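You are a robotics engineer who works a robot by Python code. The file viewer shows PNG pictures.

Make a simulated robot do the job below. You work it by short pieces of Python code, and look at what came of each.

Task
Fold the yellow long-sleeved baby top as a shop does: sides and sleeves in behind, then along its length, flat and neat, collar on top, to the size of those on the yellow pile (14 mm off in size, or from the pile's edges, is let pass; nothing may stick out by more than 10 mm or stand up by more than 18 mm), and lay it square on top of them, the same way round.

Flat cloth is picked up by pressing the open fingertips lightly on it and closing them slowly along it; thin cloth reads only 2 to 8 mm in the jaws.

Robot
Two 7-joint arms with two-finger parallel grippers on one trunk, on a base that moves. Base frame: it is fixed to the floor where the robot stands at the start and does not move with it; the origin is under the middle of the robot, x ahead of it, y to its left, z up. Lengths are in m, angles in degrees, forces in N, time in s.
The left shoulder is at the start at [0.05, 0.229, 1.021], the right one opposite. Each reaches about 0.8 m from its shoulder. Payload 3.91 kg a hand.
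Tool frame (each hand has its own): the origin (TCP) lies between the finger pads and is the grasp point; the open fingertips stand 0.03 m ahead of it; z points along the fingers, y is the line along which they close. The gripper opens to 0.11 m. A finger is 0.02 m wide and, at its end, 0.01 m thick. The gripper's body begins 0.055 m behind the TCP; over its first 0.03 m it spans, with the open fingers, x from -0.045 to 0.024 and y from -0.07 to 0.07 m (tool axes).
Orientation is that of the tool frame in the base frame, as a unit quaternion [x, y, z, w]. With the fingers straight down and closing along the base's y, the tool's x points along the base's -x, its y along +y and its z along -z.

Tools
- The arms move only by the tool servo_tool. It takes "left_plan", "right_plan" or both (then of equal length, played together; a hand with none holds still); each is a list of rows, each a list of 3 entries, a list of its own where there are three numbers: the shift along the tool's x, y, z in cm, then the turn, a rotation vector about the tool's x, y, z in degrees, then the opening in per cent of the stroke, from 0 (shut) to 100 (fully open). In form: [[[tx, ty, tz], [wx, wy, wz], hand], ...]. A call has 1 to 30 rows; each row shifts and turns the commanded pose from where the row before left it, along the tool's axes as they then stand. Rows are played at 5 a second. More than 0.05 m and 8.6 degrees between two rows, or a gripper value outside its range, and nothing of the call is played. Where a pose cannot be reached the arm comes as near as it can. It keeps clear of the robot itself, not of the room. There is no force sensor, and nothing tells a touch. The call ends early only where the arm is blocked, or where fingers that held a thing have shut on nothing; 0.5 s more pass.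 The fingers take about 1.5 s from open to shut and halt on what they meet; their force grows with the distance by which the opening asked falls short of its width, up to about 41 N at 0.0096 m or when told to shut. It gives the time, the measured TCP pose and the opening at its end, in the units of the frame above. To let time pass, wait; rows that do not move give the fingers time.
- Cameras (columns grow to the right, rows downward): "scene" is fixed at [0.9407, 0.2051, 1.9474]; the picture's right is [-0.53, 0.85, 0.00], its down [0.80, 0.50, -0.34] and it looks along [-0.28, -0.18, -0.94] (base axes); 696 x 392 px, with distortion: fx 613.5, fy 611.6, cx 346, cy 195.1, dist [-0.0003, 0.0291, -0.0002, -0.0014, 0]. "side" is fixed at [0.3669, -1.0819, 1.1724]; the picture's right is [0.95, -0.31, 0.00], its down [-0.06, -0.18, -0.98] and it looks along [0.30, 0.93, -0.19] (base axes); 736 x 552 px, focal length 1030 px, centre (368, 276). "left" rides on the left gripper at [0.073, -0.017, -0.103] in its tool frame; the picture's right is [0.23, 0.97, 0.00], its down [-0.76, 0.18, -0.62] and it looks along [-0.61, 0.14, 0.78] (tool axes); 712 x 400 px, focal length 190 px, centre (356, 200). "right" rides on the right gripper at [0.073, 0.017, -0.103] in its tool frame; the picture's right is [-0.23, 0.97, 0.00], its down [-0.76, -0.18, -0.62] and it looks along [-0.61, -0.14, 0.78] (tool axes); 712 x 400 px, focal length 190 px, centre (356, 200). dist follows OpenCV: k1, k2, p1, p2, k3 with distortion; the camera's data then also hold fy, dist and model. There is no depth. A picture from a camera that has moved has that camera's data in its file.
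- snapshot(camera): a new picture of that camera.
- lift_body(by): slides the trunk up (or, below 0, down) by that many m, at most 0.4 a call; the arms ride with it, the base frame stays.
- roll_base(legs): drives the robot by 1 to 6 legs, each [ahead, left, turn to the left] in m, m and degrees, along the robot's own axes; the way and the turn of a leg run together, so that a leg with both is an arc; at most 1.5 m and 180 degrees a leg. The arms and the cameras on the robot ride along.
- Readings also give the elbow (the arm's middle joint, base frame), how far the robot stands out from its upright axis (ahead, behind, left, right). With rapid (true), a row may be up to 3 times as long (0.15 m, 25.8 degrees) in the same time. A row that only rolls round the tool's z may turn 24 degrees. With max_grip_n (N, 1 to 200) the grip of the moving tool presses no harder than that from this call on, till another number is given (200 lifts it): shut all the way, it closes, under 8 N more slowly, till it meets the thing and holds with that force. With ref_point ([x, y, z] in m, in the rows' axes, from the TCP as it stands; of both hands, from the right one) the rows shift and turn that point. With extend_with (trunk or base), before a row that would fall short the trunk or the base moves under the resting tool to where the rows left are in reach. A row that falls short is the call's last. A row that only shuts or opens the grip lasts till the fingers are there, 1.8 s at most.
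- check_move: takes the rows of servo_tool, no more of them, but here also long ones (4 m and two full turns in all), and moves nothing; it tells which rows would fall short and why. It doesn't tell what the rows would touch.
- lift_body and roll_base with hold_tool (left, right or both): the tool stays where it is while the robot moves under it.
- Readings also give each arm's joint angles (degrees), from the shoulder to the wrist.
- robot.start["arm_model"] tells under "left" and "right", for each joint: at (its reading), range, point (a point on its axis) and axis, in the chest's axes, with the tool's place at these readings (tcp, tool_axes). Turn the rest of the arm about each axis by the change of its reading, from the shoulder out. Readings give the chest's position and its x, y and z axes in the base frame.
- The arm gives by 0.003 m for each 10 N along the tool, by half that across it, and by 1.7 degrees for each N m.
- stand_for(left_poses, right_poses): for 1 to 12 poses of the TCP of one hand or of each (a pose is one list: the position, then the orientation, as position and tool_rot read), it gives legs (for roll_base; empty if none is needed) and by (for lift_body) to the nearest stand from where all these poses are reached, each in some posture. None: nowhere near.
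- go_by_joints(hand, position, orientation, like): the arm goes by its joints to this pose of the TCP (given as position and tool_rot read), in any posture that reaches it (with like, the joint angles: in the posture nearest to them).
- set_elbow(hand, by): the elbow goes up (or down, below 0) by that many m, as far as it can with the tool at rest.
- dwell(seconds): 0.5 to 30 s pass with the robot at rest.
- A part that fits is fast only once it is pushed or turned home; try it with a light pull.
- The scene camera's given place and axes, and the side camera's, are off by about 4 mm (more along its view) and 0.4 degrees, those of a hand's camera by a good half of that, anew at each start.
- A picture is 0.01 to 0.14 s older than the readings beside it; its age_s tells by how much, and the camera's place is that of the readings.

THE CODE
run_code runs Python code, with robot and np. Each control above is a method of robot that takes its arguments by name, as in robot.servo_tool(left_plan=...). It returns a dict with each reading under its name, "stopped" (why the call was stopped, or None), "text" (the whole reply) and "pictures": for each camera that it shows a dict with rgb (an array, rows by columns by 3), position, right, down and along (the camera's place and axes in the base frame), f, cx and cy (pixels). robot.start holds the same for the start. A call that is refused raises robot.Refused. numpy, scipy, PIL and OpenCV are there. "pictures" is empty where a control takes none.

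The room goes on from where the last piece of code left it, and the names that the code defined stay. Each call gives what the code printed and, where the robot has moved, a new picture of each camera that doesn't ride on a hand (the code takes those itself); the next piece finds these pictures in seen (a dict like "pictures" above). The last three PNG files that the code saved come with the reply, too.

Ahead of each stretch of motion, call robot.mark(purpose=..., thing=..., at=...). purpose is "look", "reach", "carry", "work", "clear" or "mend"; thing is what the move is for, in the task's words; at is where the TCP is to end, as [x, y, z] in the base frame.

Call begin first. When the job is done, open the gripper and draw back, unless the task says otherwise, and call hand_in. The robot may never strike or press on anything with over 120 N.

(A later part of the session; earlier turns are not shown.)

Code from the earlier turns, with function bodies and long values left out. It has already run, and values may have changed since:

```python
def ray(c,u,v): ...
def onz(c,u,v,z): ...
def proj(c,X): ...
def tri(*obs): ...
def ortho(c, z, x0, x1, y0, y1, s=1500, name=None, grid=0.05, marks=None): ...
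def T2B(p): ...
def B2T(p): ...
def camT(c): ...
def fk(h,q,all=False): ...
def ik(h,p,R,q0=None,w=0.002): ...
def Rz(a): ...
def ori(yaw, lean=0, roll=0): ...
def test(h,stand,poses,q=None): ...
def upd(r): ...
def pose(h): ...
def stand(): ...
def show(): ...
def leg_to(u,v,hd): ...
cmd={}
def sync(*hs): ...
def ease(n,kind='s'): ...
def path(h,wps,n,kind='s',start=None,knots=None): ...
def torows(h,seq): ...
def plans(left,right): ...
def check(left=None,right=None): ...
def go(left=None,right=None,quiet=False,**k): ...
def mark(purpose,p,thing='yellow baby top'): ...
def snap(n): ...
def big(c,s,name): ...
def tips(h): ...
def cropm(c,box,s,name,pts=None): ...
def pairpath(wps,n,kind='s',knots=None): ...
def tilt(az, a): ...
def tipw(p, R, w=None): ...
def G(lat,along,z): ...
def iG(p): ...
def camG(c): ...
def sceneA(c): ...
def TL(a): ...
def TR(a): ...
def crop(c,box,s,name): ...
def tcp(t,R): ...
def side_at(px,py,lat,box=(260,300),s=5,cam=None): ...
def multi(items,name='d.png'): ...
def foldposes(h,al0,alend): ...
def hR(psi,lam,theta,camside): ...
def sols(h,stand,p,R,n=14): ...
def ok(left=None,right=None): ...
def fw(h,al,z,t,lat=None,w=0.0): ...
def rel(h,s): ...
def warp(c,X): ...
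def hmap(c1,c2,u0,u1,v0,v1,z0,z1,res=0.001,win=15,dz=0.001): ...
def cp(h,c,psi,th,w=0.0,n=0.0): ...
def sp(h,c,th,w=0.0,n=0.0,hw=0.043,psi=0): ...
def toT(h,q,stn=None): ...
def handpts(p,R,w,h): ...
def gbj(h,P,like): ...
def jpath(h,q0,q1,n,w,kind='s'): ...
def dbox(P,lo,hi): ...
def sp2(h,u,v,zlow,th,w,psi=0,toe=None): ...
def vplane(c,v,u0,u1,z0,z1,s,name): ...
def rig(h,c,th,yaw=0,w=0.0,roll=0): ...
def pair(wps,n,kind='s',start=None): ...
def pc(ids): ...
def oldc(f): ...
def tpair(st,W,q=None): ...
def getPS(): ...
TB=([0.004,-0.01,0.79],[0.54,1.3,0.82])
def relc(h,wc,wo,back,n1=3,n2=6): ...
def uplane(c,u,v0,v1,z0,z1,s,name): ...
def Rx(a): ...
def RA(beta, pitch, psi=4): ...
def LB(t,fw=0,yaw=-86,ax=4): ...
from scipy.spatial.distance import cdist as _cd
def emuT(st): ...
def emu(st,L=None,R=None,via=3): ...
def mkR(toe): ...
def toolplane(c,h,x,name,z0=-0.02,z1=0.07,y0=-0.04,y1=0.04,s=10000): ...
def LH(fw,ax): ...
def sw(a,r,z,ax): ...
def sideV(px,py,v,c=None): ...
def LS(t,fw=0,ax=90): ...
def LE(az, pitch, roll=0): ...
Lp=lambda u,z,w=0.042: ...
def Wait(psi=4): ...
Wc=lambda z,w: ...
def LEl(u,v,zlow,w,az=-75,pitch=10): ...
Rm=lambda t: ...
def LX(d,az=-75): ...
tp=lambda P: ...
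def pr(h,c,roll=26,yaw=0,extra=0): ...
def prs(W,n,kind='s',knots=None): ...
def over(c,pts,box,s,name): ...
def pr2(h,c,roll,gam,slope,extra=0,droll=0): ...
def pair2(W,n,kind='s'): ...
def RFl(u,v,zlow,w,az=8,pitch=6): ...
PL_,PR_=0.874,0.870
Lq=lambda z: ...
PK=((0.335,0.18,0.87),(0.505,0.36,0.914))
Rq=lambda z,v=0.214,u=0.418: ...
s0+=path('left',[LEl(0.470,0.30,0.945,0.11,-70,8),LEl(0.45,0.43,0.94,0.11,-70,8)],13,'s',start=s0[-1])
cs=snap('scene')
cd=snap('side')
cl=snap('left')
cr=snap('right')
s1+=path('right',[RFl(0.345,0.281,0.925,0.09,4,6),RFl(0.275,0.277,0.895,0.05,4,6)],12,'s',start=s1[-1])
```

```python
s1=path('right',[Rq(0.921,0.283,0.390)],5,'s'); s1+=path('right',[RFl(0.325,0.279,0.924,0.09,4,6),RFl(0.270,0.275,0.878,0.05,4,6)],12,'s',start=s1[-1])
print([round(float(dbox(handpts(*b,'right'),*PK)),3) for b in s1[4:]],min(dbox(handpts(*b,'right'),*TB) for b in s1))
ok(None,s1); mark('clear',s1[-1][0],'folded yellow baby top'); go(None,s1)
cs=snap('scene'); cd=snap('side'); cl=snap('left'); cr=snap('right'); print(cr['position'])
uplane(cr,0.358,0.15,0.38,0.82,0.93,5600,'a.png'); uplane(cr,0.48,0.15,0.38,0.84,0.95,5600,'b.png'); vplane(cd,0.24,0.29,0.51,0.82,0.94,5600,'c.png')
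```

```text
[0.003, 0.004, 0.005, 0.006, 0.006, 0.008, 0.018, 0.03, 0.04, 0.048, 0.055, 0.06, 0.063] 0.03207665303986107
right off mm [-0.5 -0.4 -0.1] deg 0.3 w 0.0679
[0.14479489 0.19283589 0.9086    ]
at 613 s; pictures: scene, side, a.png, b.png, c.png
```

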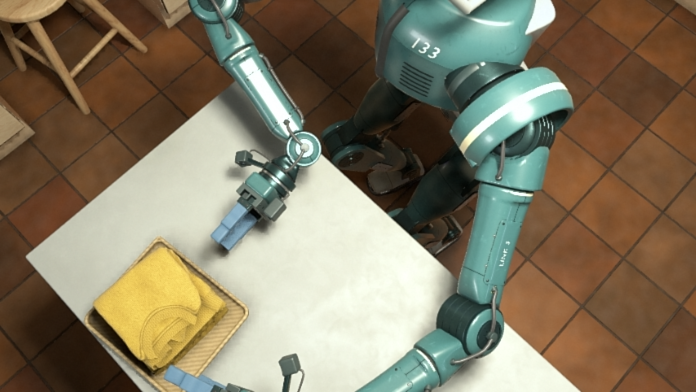

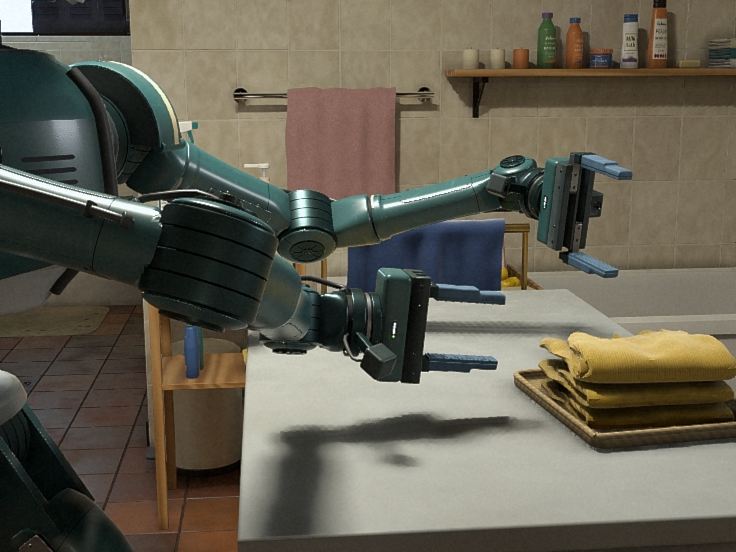

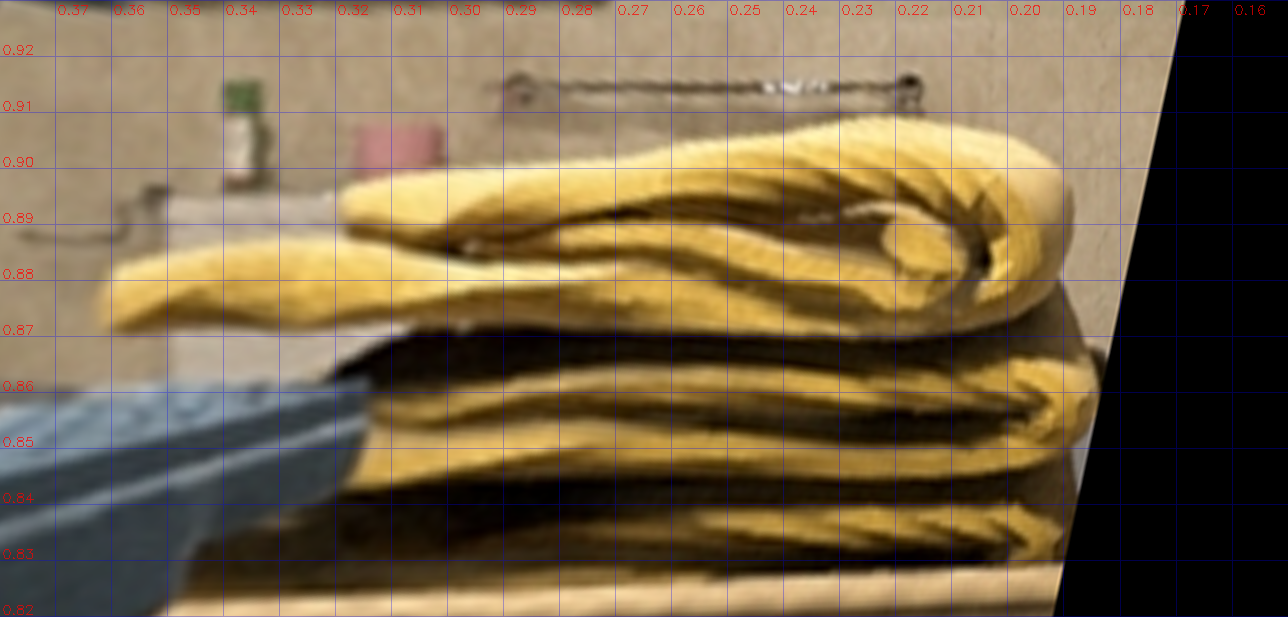

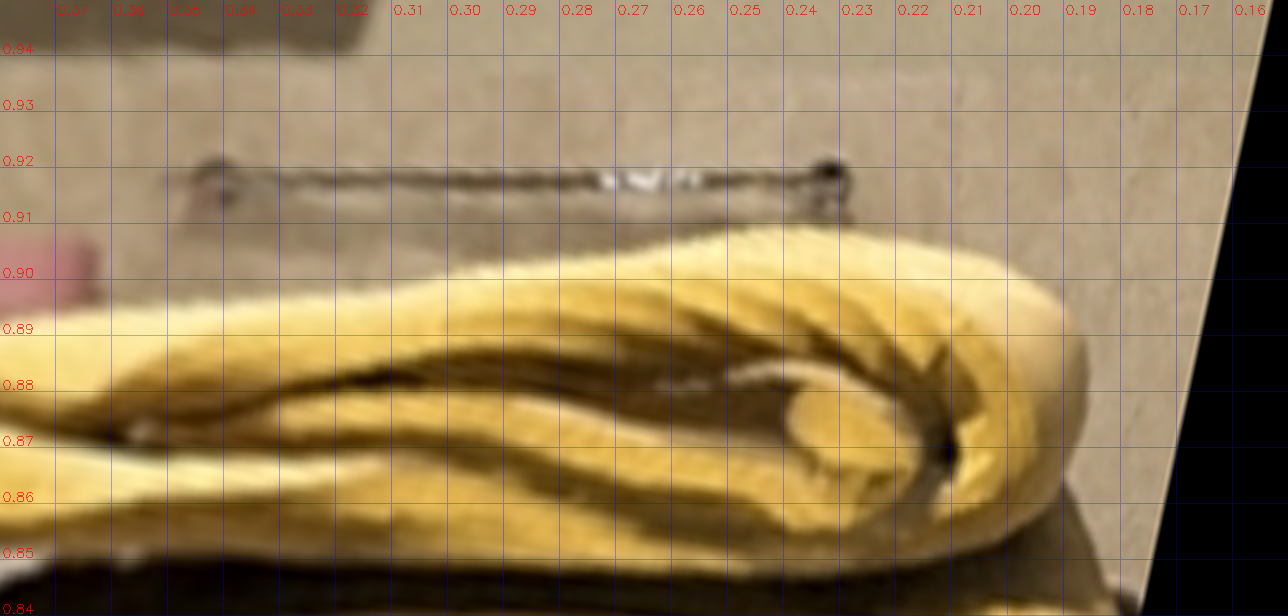

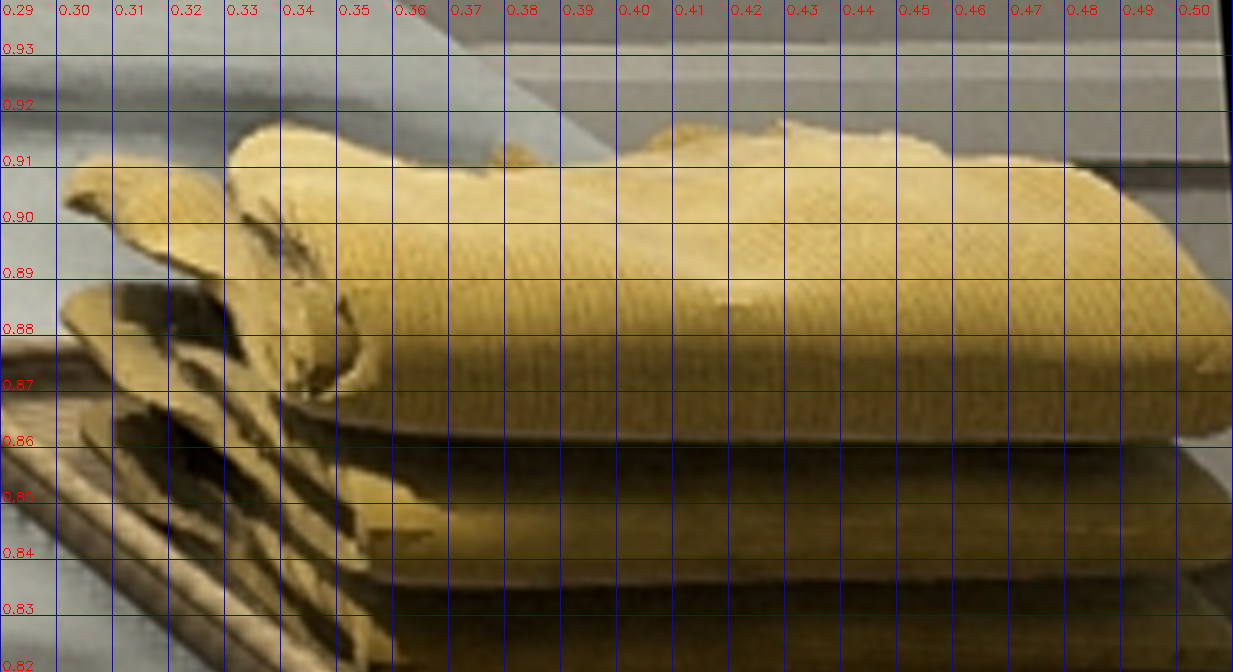

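```python
ortho(sceneA(cs),0.880,0.30,0.54,0.15,0.41,4600,'a.png',grid=0.01)
ortho(sceneA(cs),0.848,0.30,0.54,0.15,0.41,4600,'b.png',grid=0.01)
crop(cl,(380,0,712,220),4,'c.png')
```

```text
at 613 s; pictures: a.png, b.png, c.png
```

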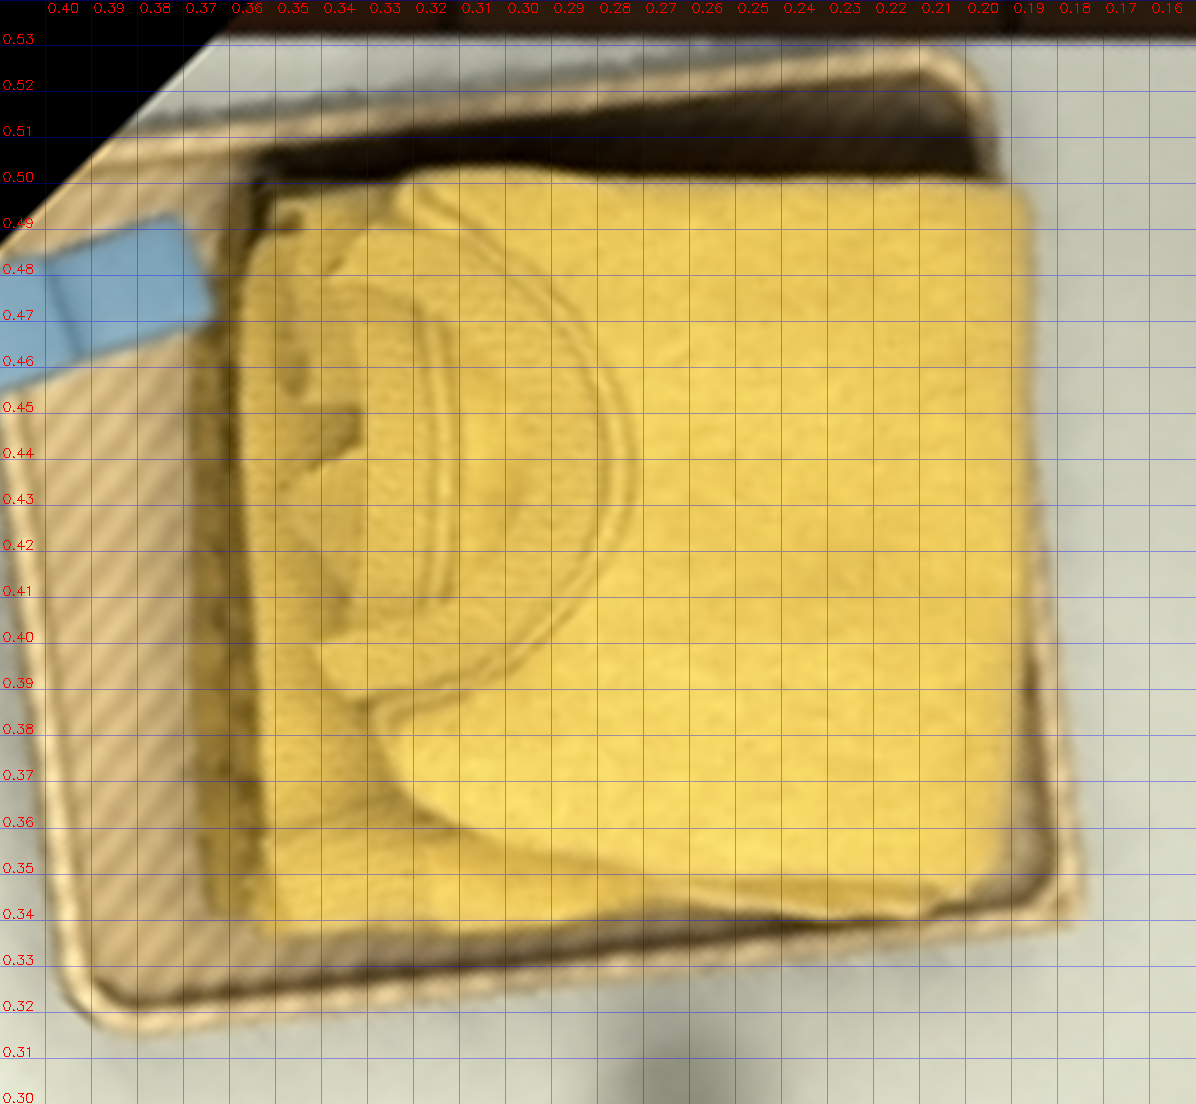

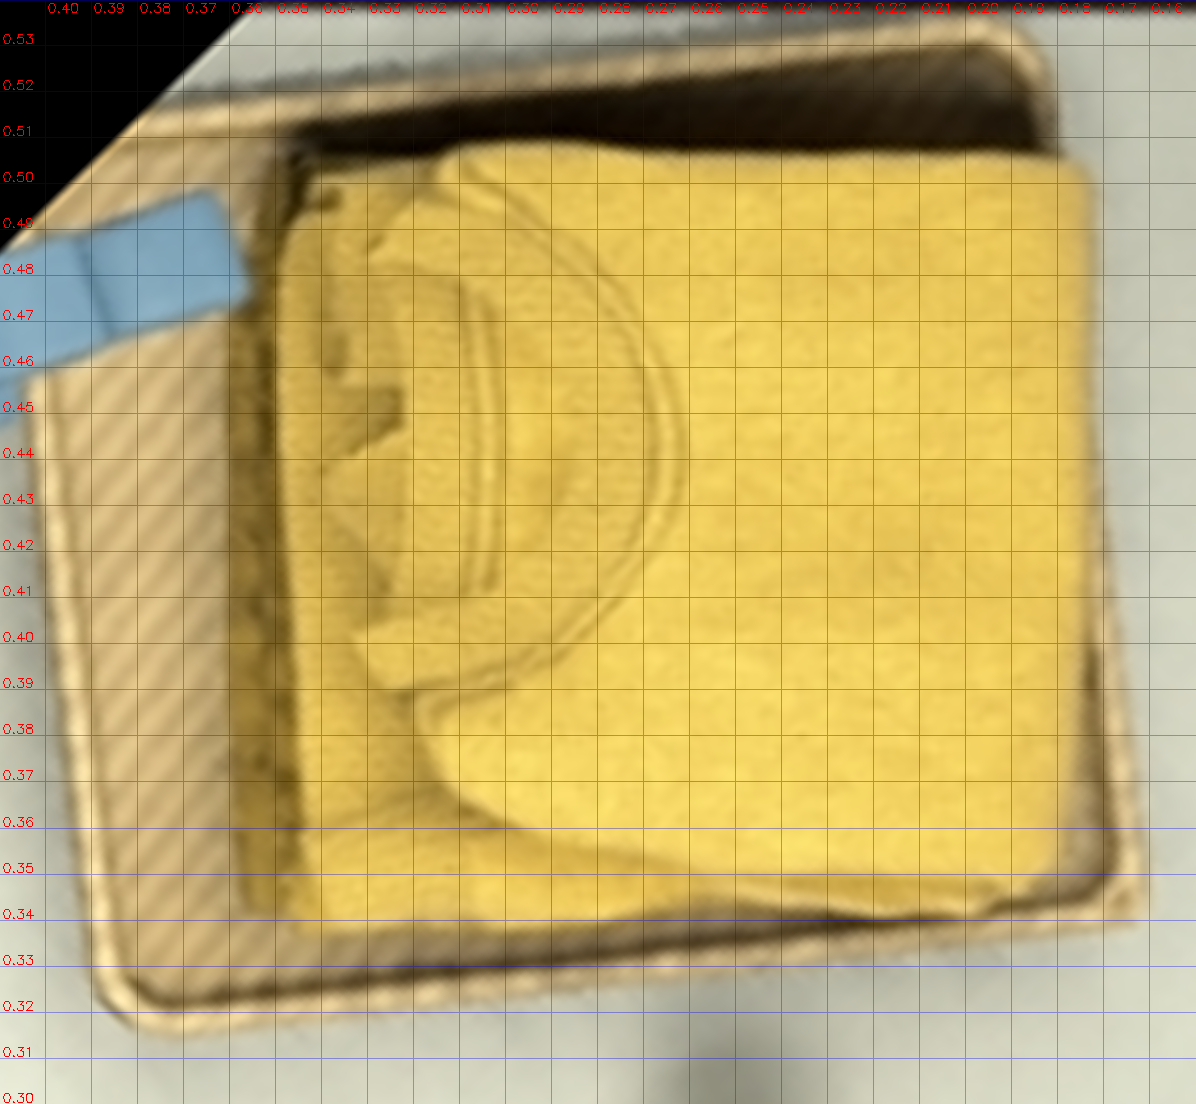

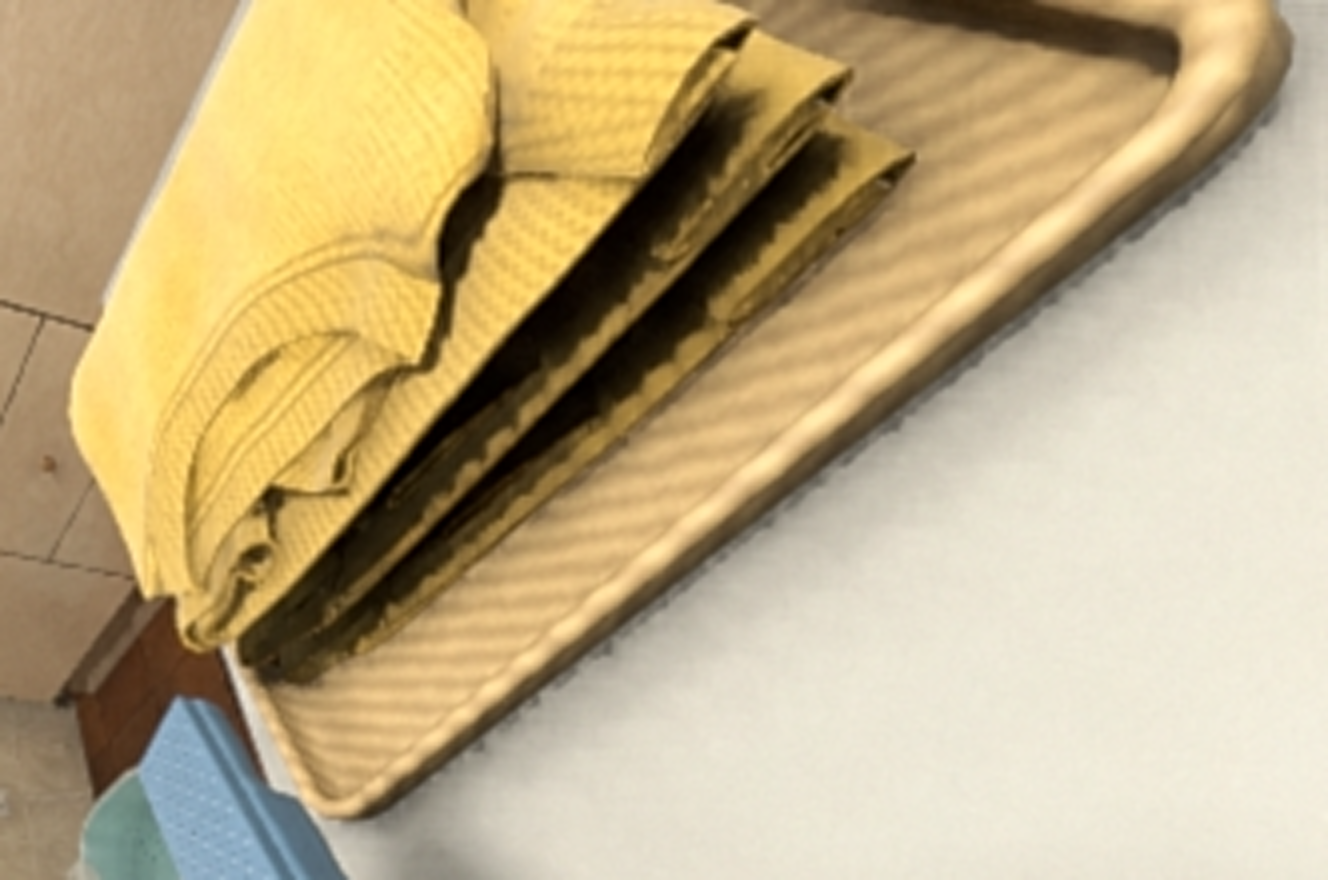

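```python
Rq2=lambda z: RFl(0.486,0.206,z,0.11,3,6)
s1=path('right',[RFl(0.305,0.258,0.925,0.085,4,6),RFl(0.39,0.222,0.934,0.11,3,6),Rq2(0.926)],18,'s')
s1+=path('right',[Rq2(PR_+0.013)],7,'s',start=s1[-1]); s1+=[s1[-1]]*3
PK=((0.335,0.18,0.87),(0.505,0.36,0.910))
print([round(float(dbox(handpts(*b,'right'),*PK)),3) for b in s1[:18]],min(_cd(handpts(*cmd['left'],'left'),handpts(*b,'right')).min() for b in s1))
check(None,s1)
assert min(dbox(handpts(*b,'right'),*PK) for b in s1[:18])>0.006
ok(None,s1); mark('work',s1[-1][0],'folded yellow baby top: pat the fold flat'); go(None,s1)
cs=snap('scene'); cd=snap('side')
crop(cd,(480,260,736,470),5,'c.png')
```

```text
[0.061, 0.057, 0.053, 0.047, 0.039, 0.031, 0.022, 0.019, 0.021, 0.021, 0.02, 0.02, 0.019, 0.019, 0.017, 0.016, 0.014, 0.012] 0.16047215222973552
right_plan 28 max step cm 2.1 deg 0.2
every row is in reach
right off mm [-0.6  0.2  2.3] deg 0.6 w 0.1093
at 618 s; pictures: scene, side, c.png
```

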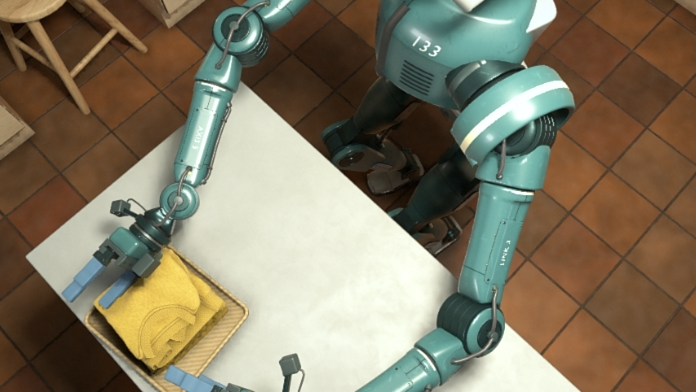

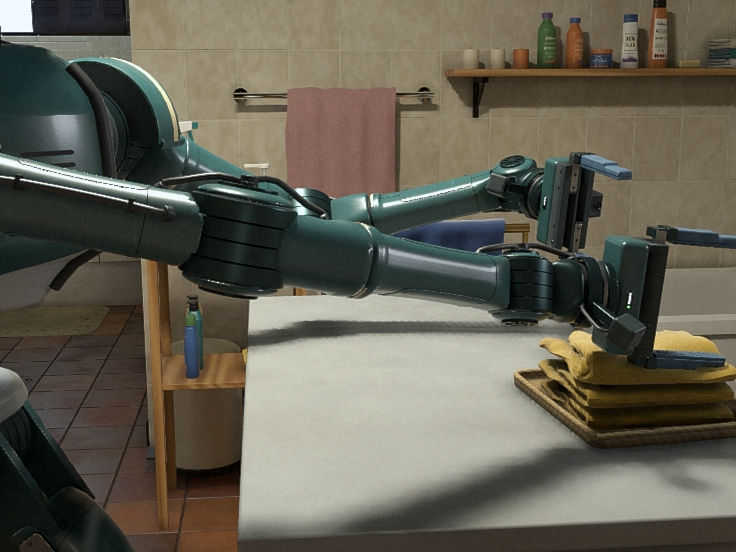

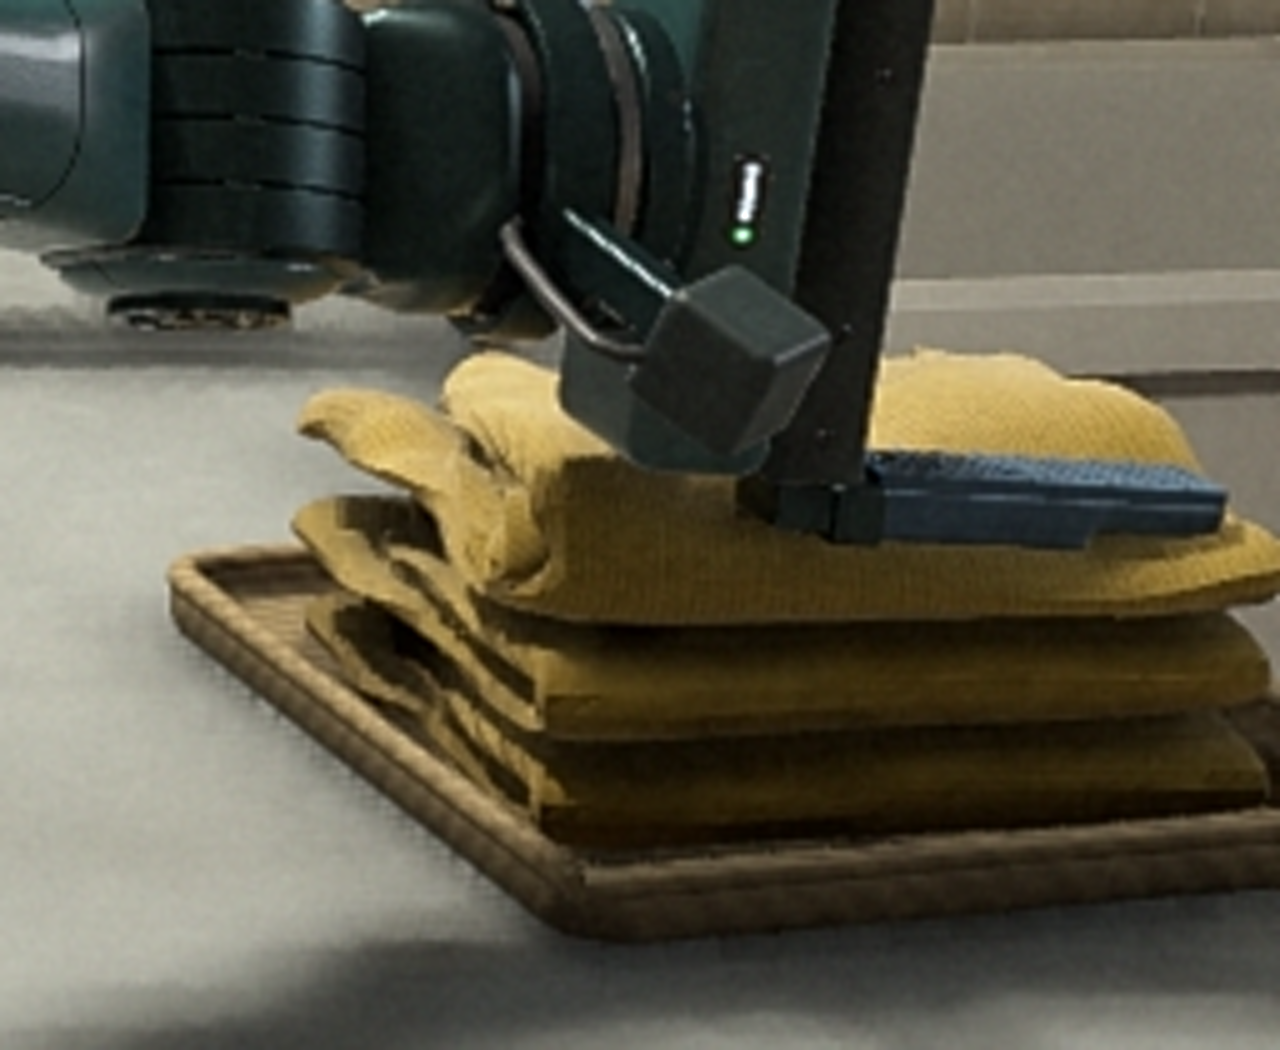

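```python
s1=path('right',[Rq2(0.926)],5,'s'); s1+=path('right',[RFl(0.39,0.225,0.932,0.11,3,6),RFl(0.305,0.258,0.922,0.11,4,6),RFl(0.255,0.274,0.850,0.11,4,6)],20,'s',start=s1[-1])
s0=[cmd['left']]*5+path('left',[LEl(0.37,0.50,0.945,0.11,-62,10)],14,'s'); s0+=[s0[-1]]*6
print([round(float(dbox(handpts(*b,'right'),*PK)),3) for b in s1[4:]],min(dbox(handpts(*b,'right'),*TB) for b in s1),min(dbox(handpts(*b,'right'),(0.312,0.15,0.82),(0.54,0.40,0.842)) for b in s1))
ok(s0,s1); mark('clear',s1[-1][0],'folded yellow baby top'); go(s0,s1)
upd(robot.dwell(seconds=1.0))
cs=snap('scene'); cd=snap('side'); cl=snap('left'); cr=snap('right'); print(cr['position'])
uplane(cr,0.47,0.15,0.38,0.84,0.95,5600,'a.png'); ortho(sceneA(cs),0.880,0.30,0.54,0.15,0.41,4600,'b.png',grid=0.01); vplane(cd,0.24,0.29,0.51,0.82,0.94,5600,'c.png')
```

```text
[0.012, 0.013, 0.014, 0.015, 0.016, 0.017, 0.018, 0.018, 0.018, 0.017, 0.016, 0.014, 0.022, 0.033, 0.043, 0.052, 0.06, 0.066, 0.071, 0.075, 0.079] 0.026021912418526916 0.04315028646004315
left off mm [ 0.8  0.2 -0.3] deg 0.2 w 0.11
right off mm [ 0.  -0.3  0.8] deg 0.4 w 0.11
[0.13271907 0.19239477 0.9118    ]
at 625 s; pictures: scene, side, a.png, b.png, c.png
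```

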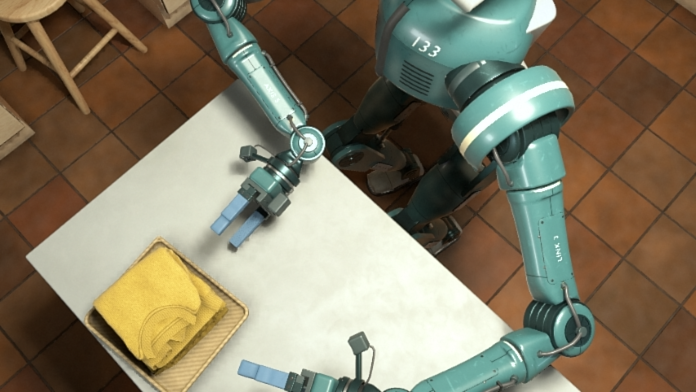

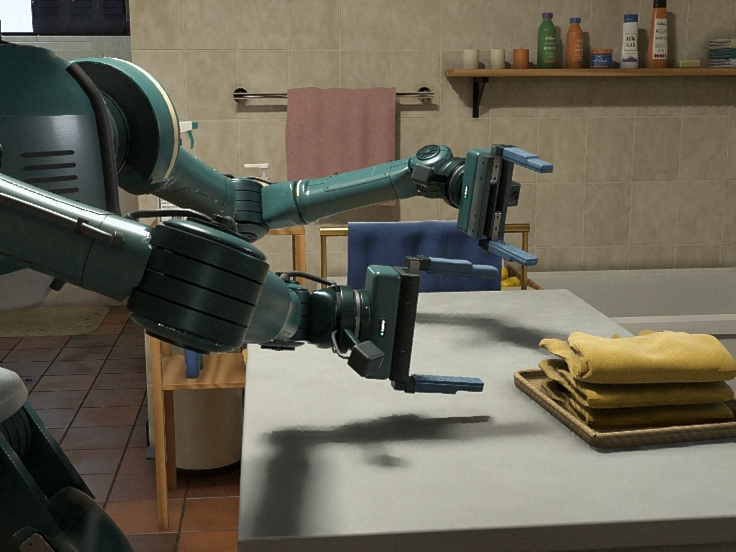

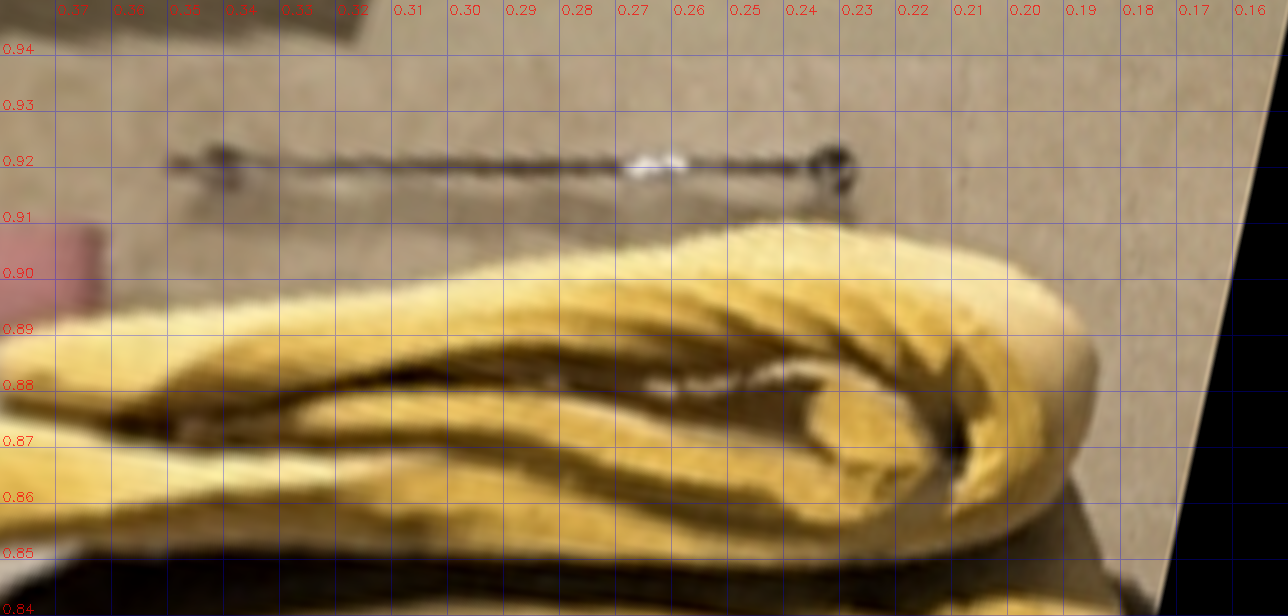

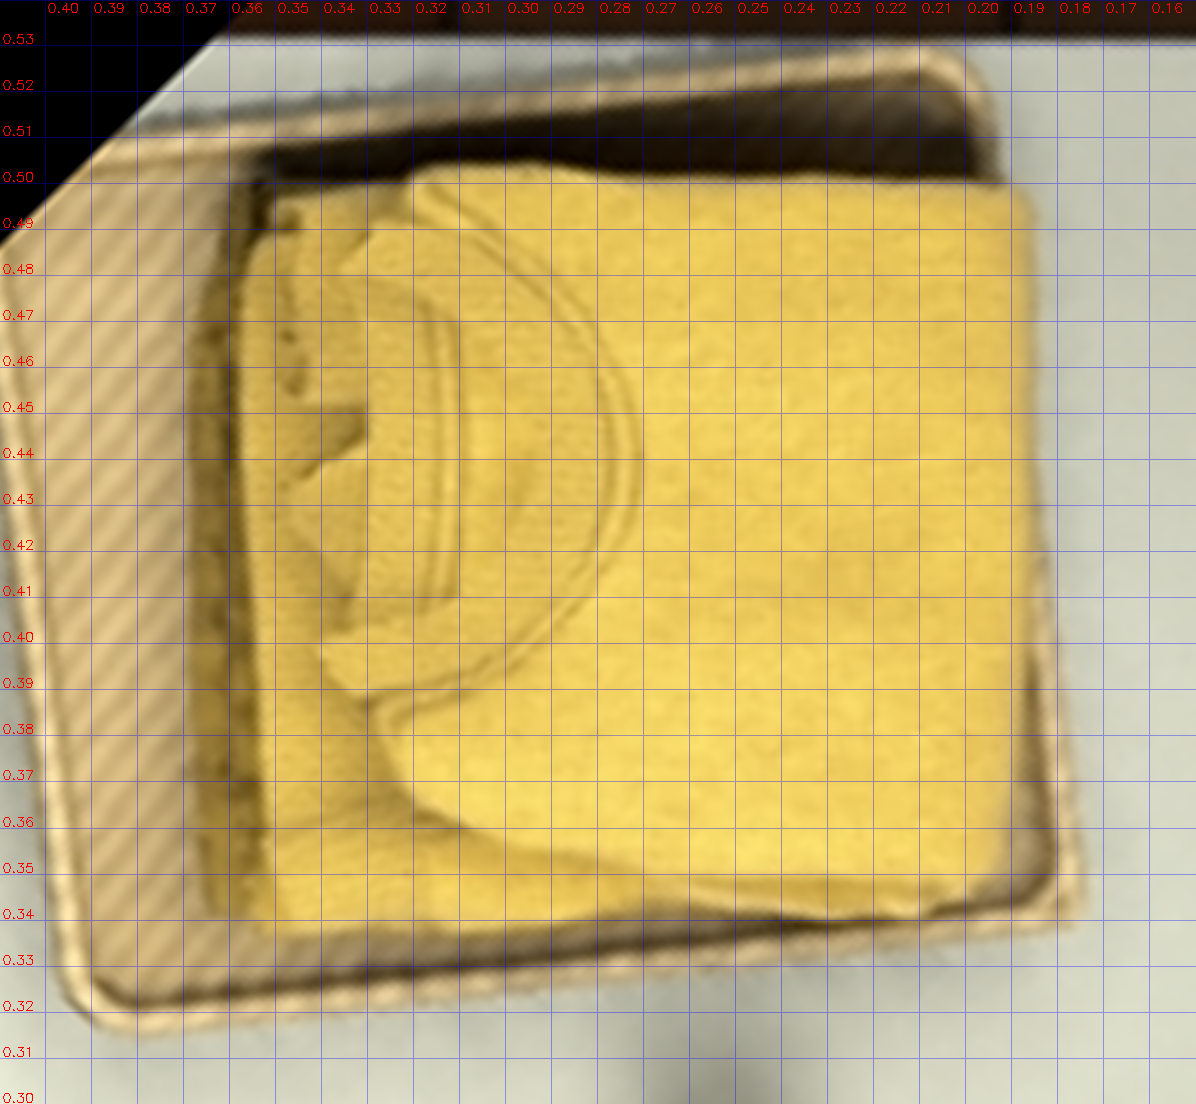

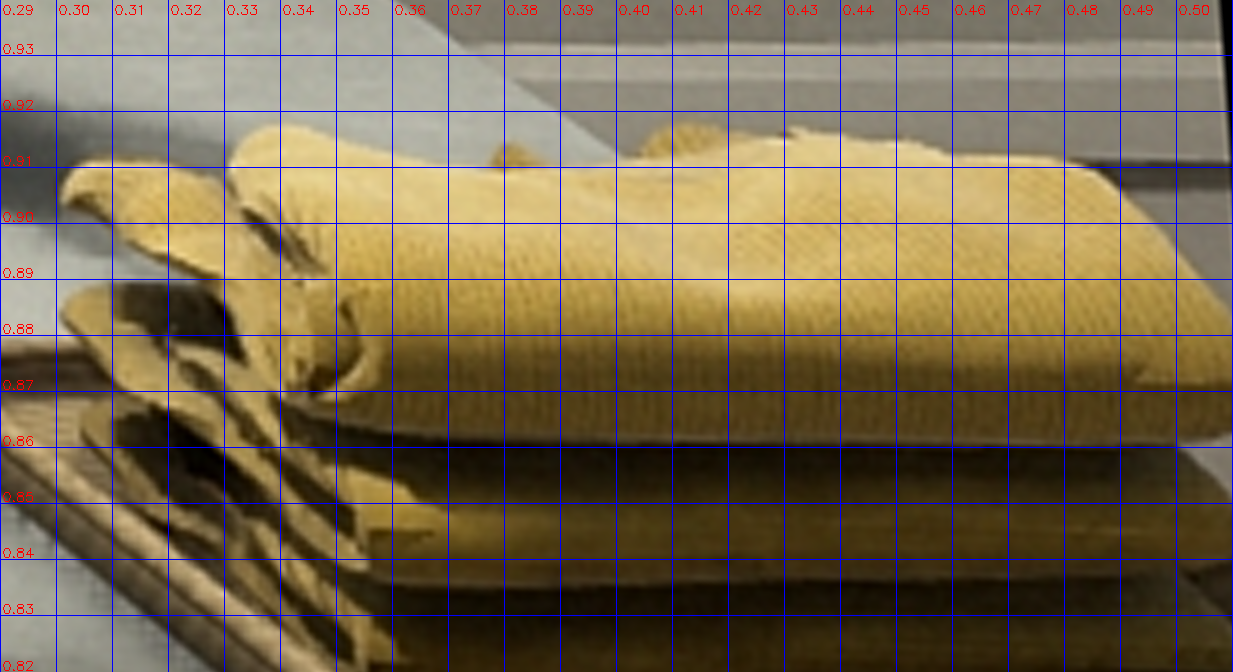

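```python
s1=path('right',[RFl(0.20,0.245,0.935,0.11,8,10)],10,'s')
ok(None,s1); mark('clear',s1[-1][0],'folded yellow baby top'); go(None,s1); show()
cs=snap('scene'); cd=snap('side')
ortho(sceneA(cs),0.880,0.29,0.55,0.14,0.42,4000,'a.png',grid=0); crop(cd,(500,310,736,470),6,'b.png')
```

```text
right off mm [ 0.4 -0.4  0.4] deg 0.3 w 0.11
t 627.2 stopped None stand [ -0.272   0.325 -18.      1.102]
left [0.3621 0.5165 1.0139] z [ 0.462 -0.869 -0.178] y [-0.083  0.157 -0.984] w 0.11 [19.7, 63.6, -5.5, 91.2, 124.5, -47.4, 32.0]
right [0.1823 0.2421 1.0046] z [ 0.976  0.136 -0.173] y [-0.172 -0.019 -0.985] w 0.11 [86.5, 19.6, -100.2, 124.0, -0.6, -78.2, 6.0]
at 627 s; pictures: scene, side, a.png, b.png
```

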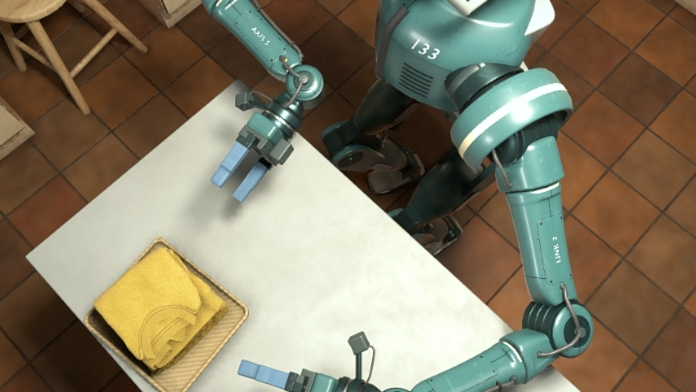

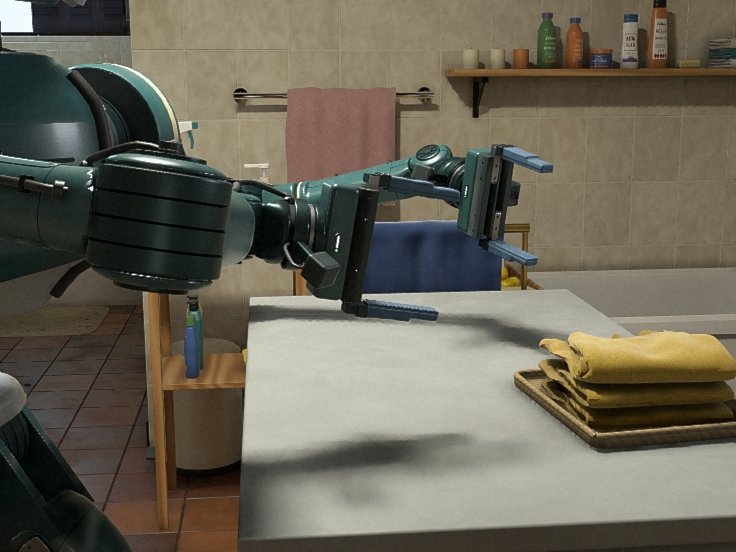

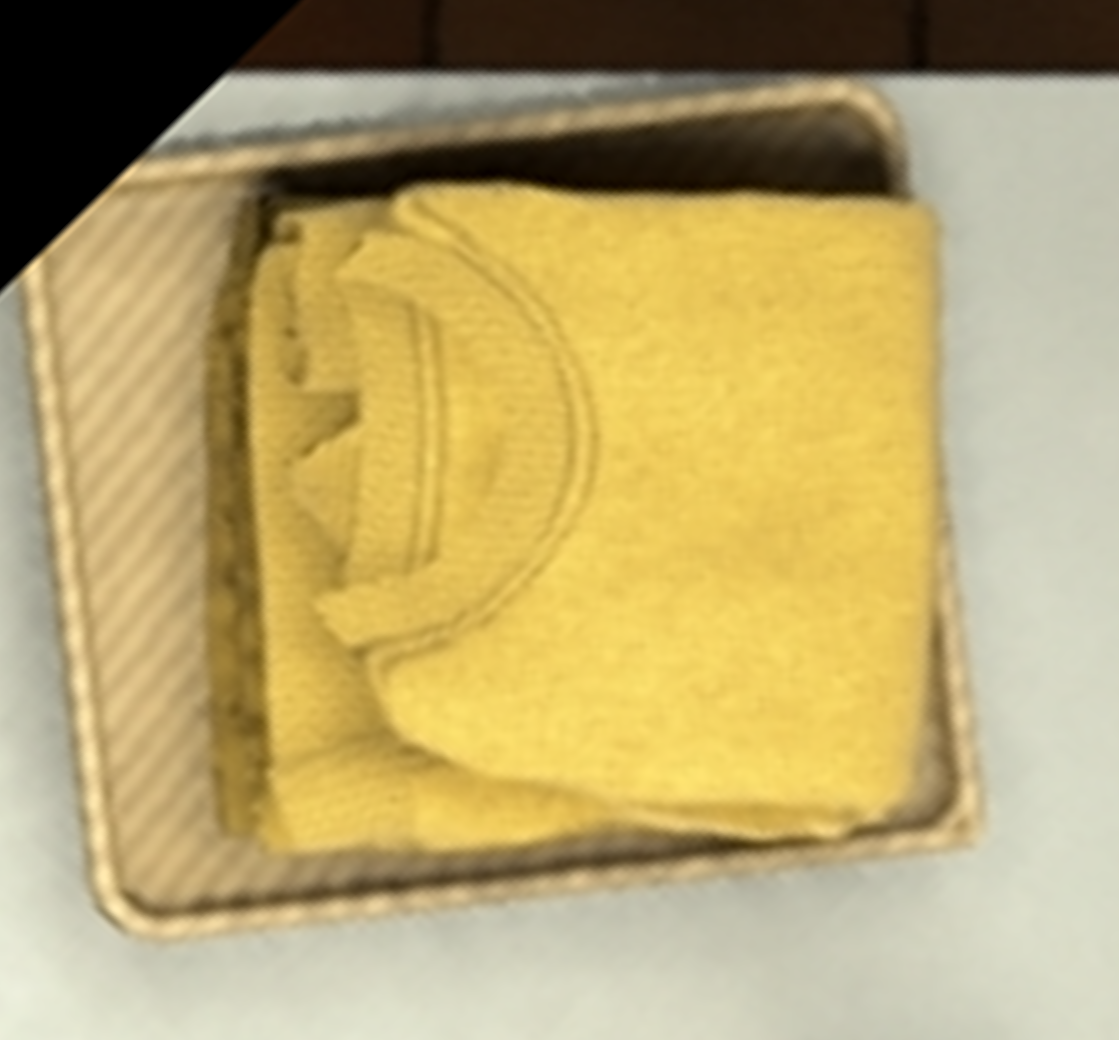

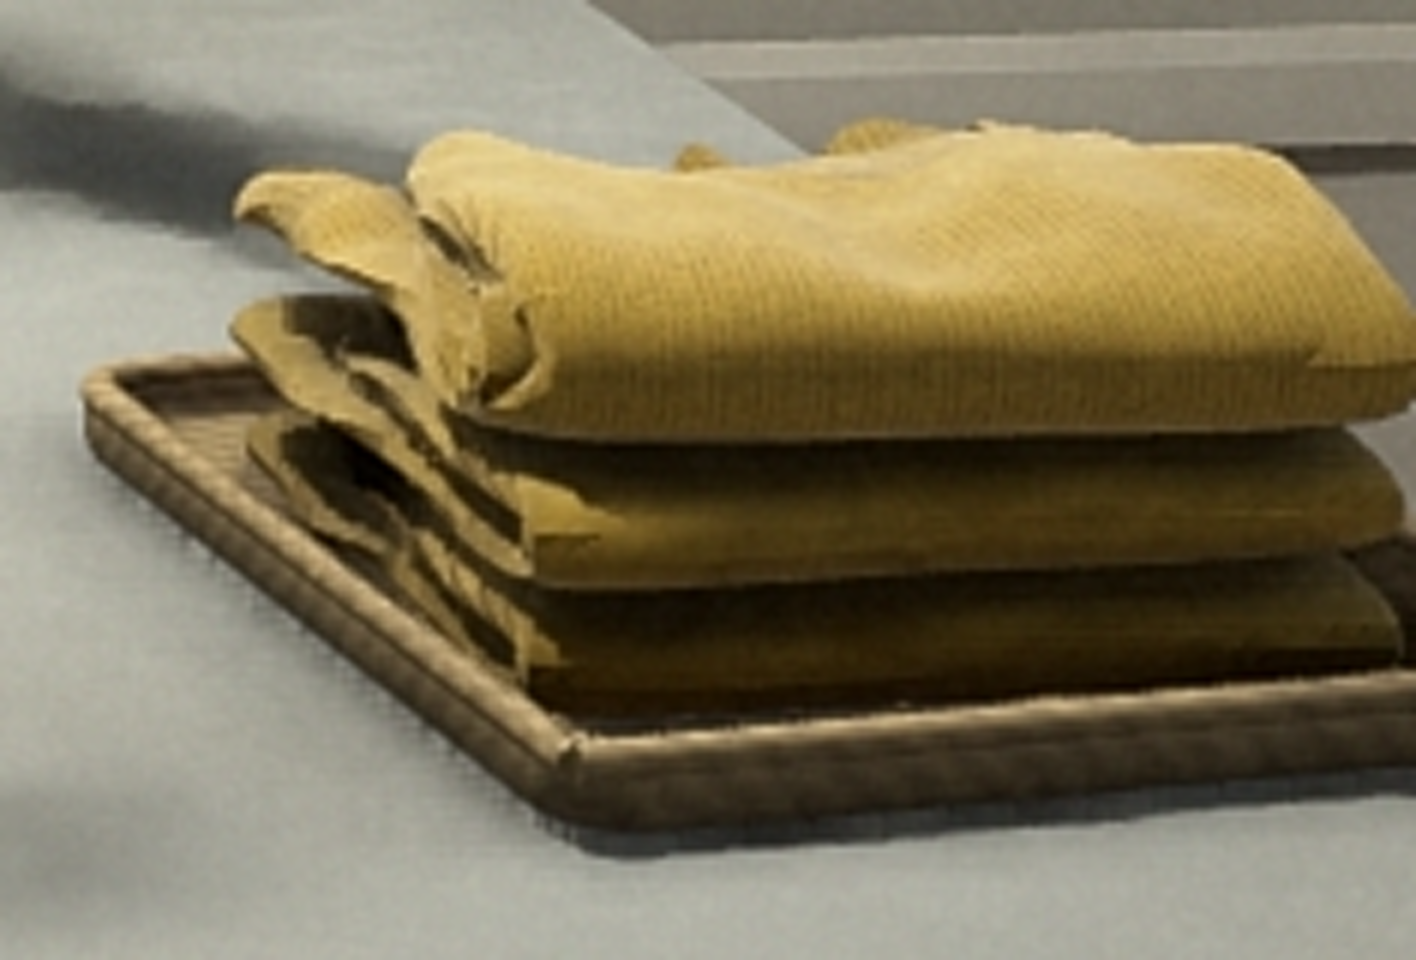

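Request:
hand_in()

```text
Handed in.
```

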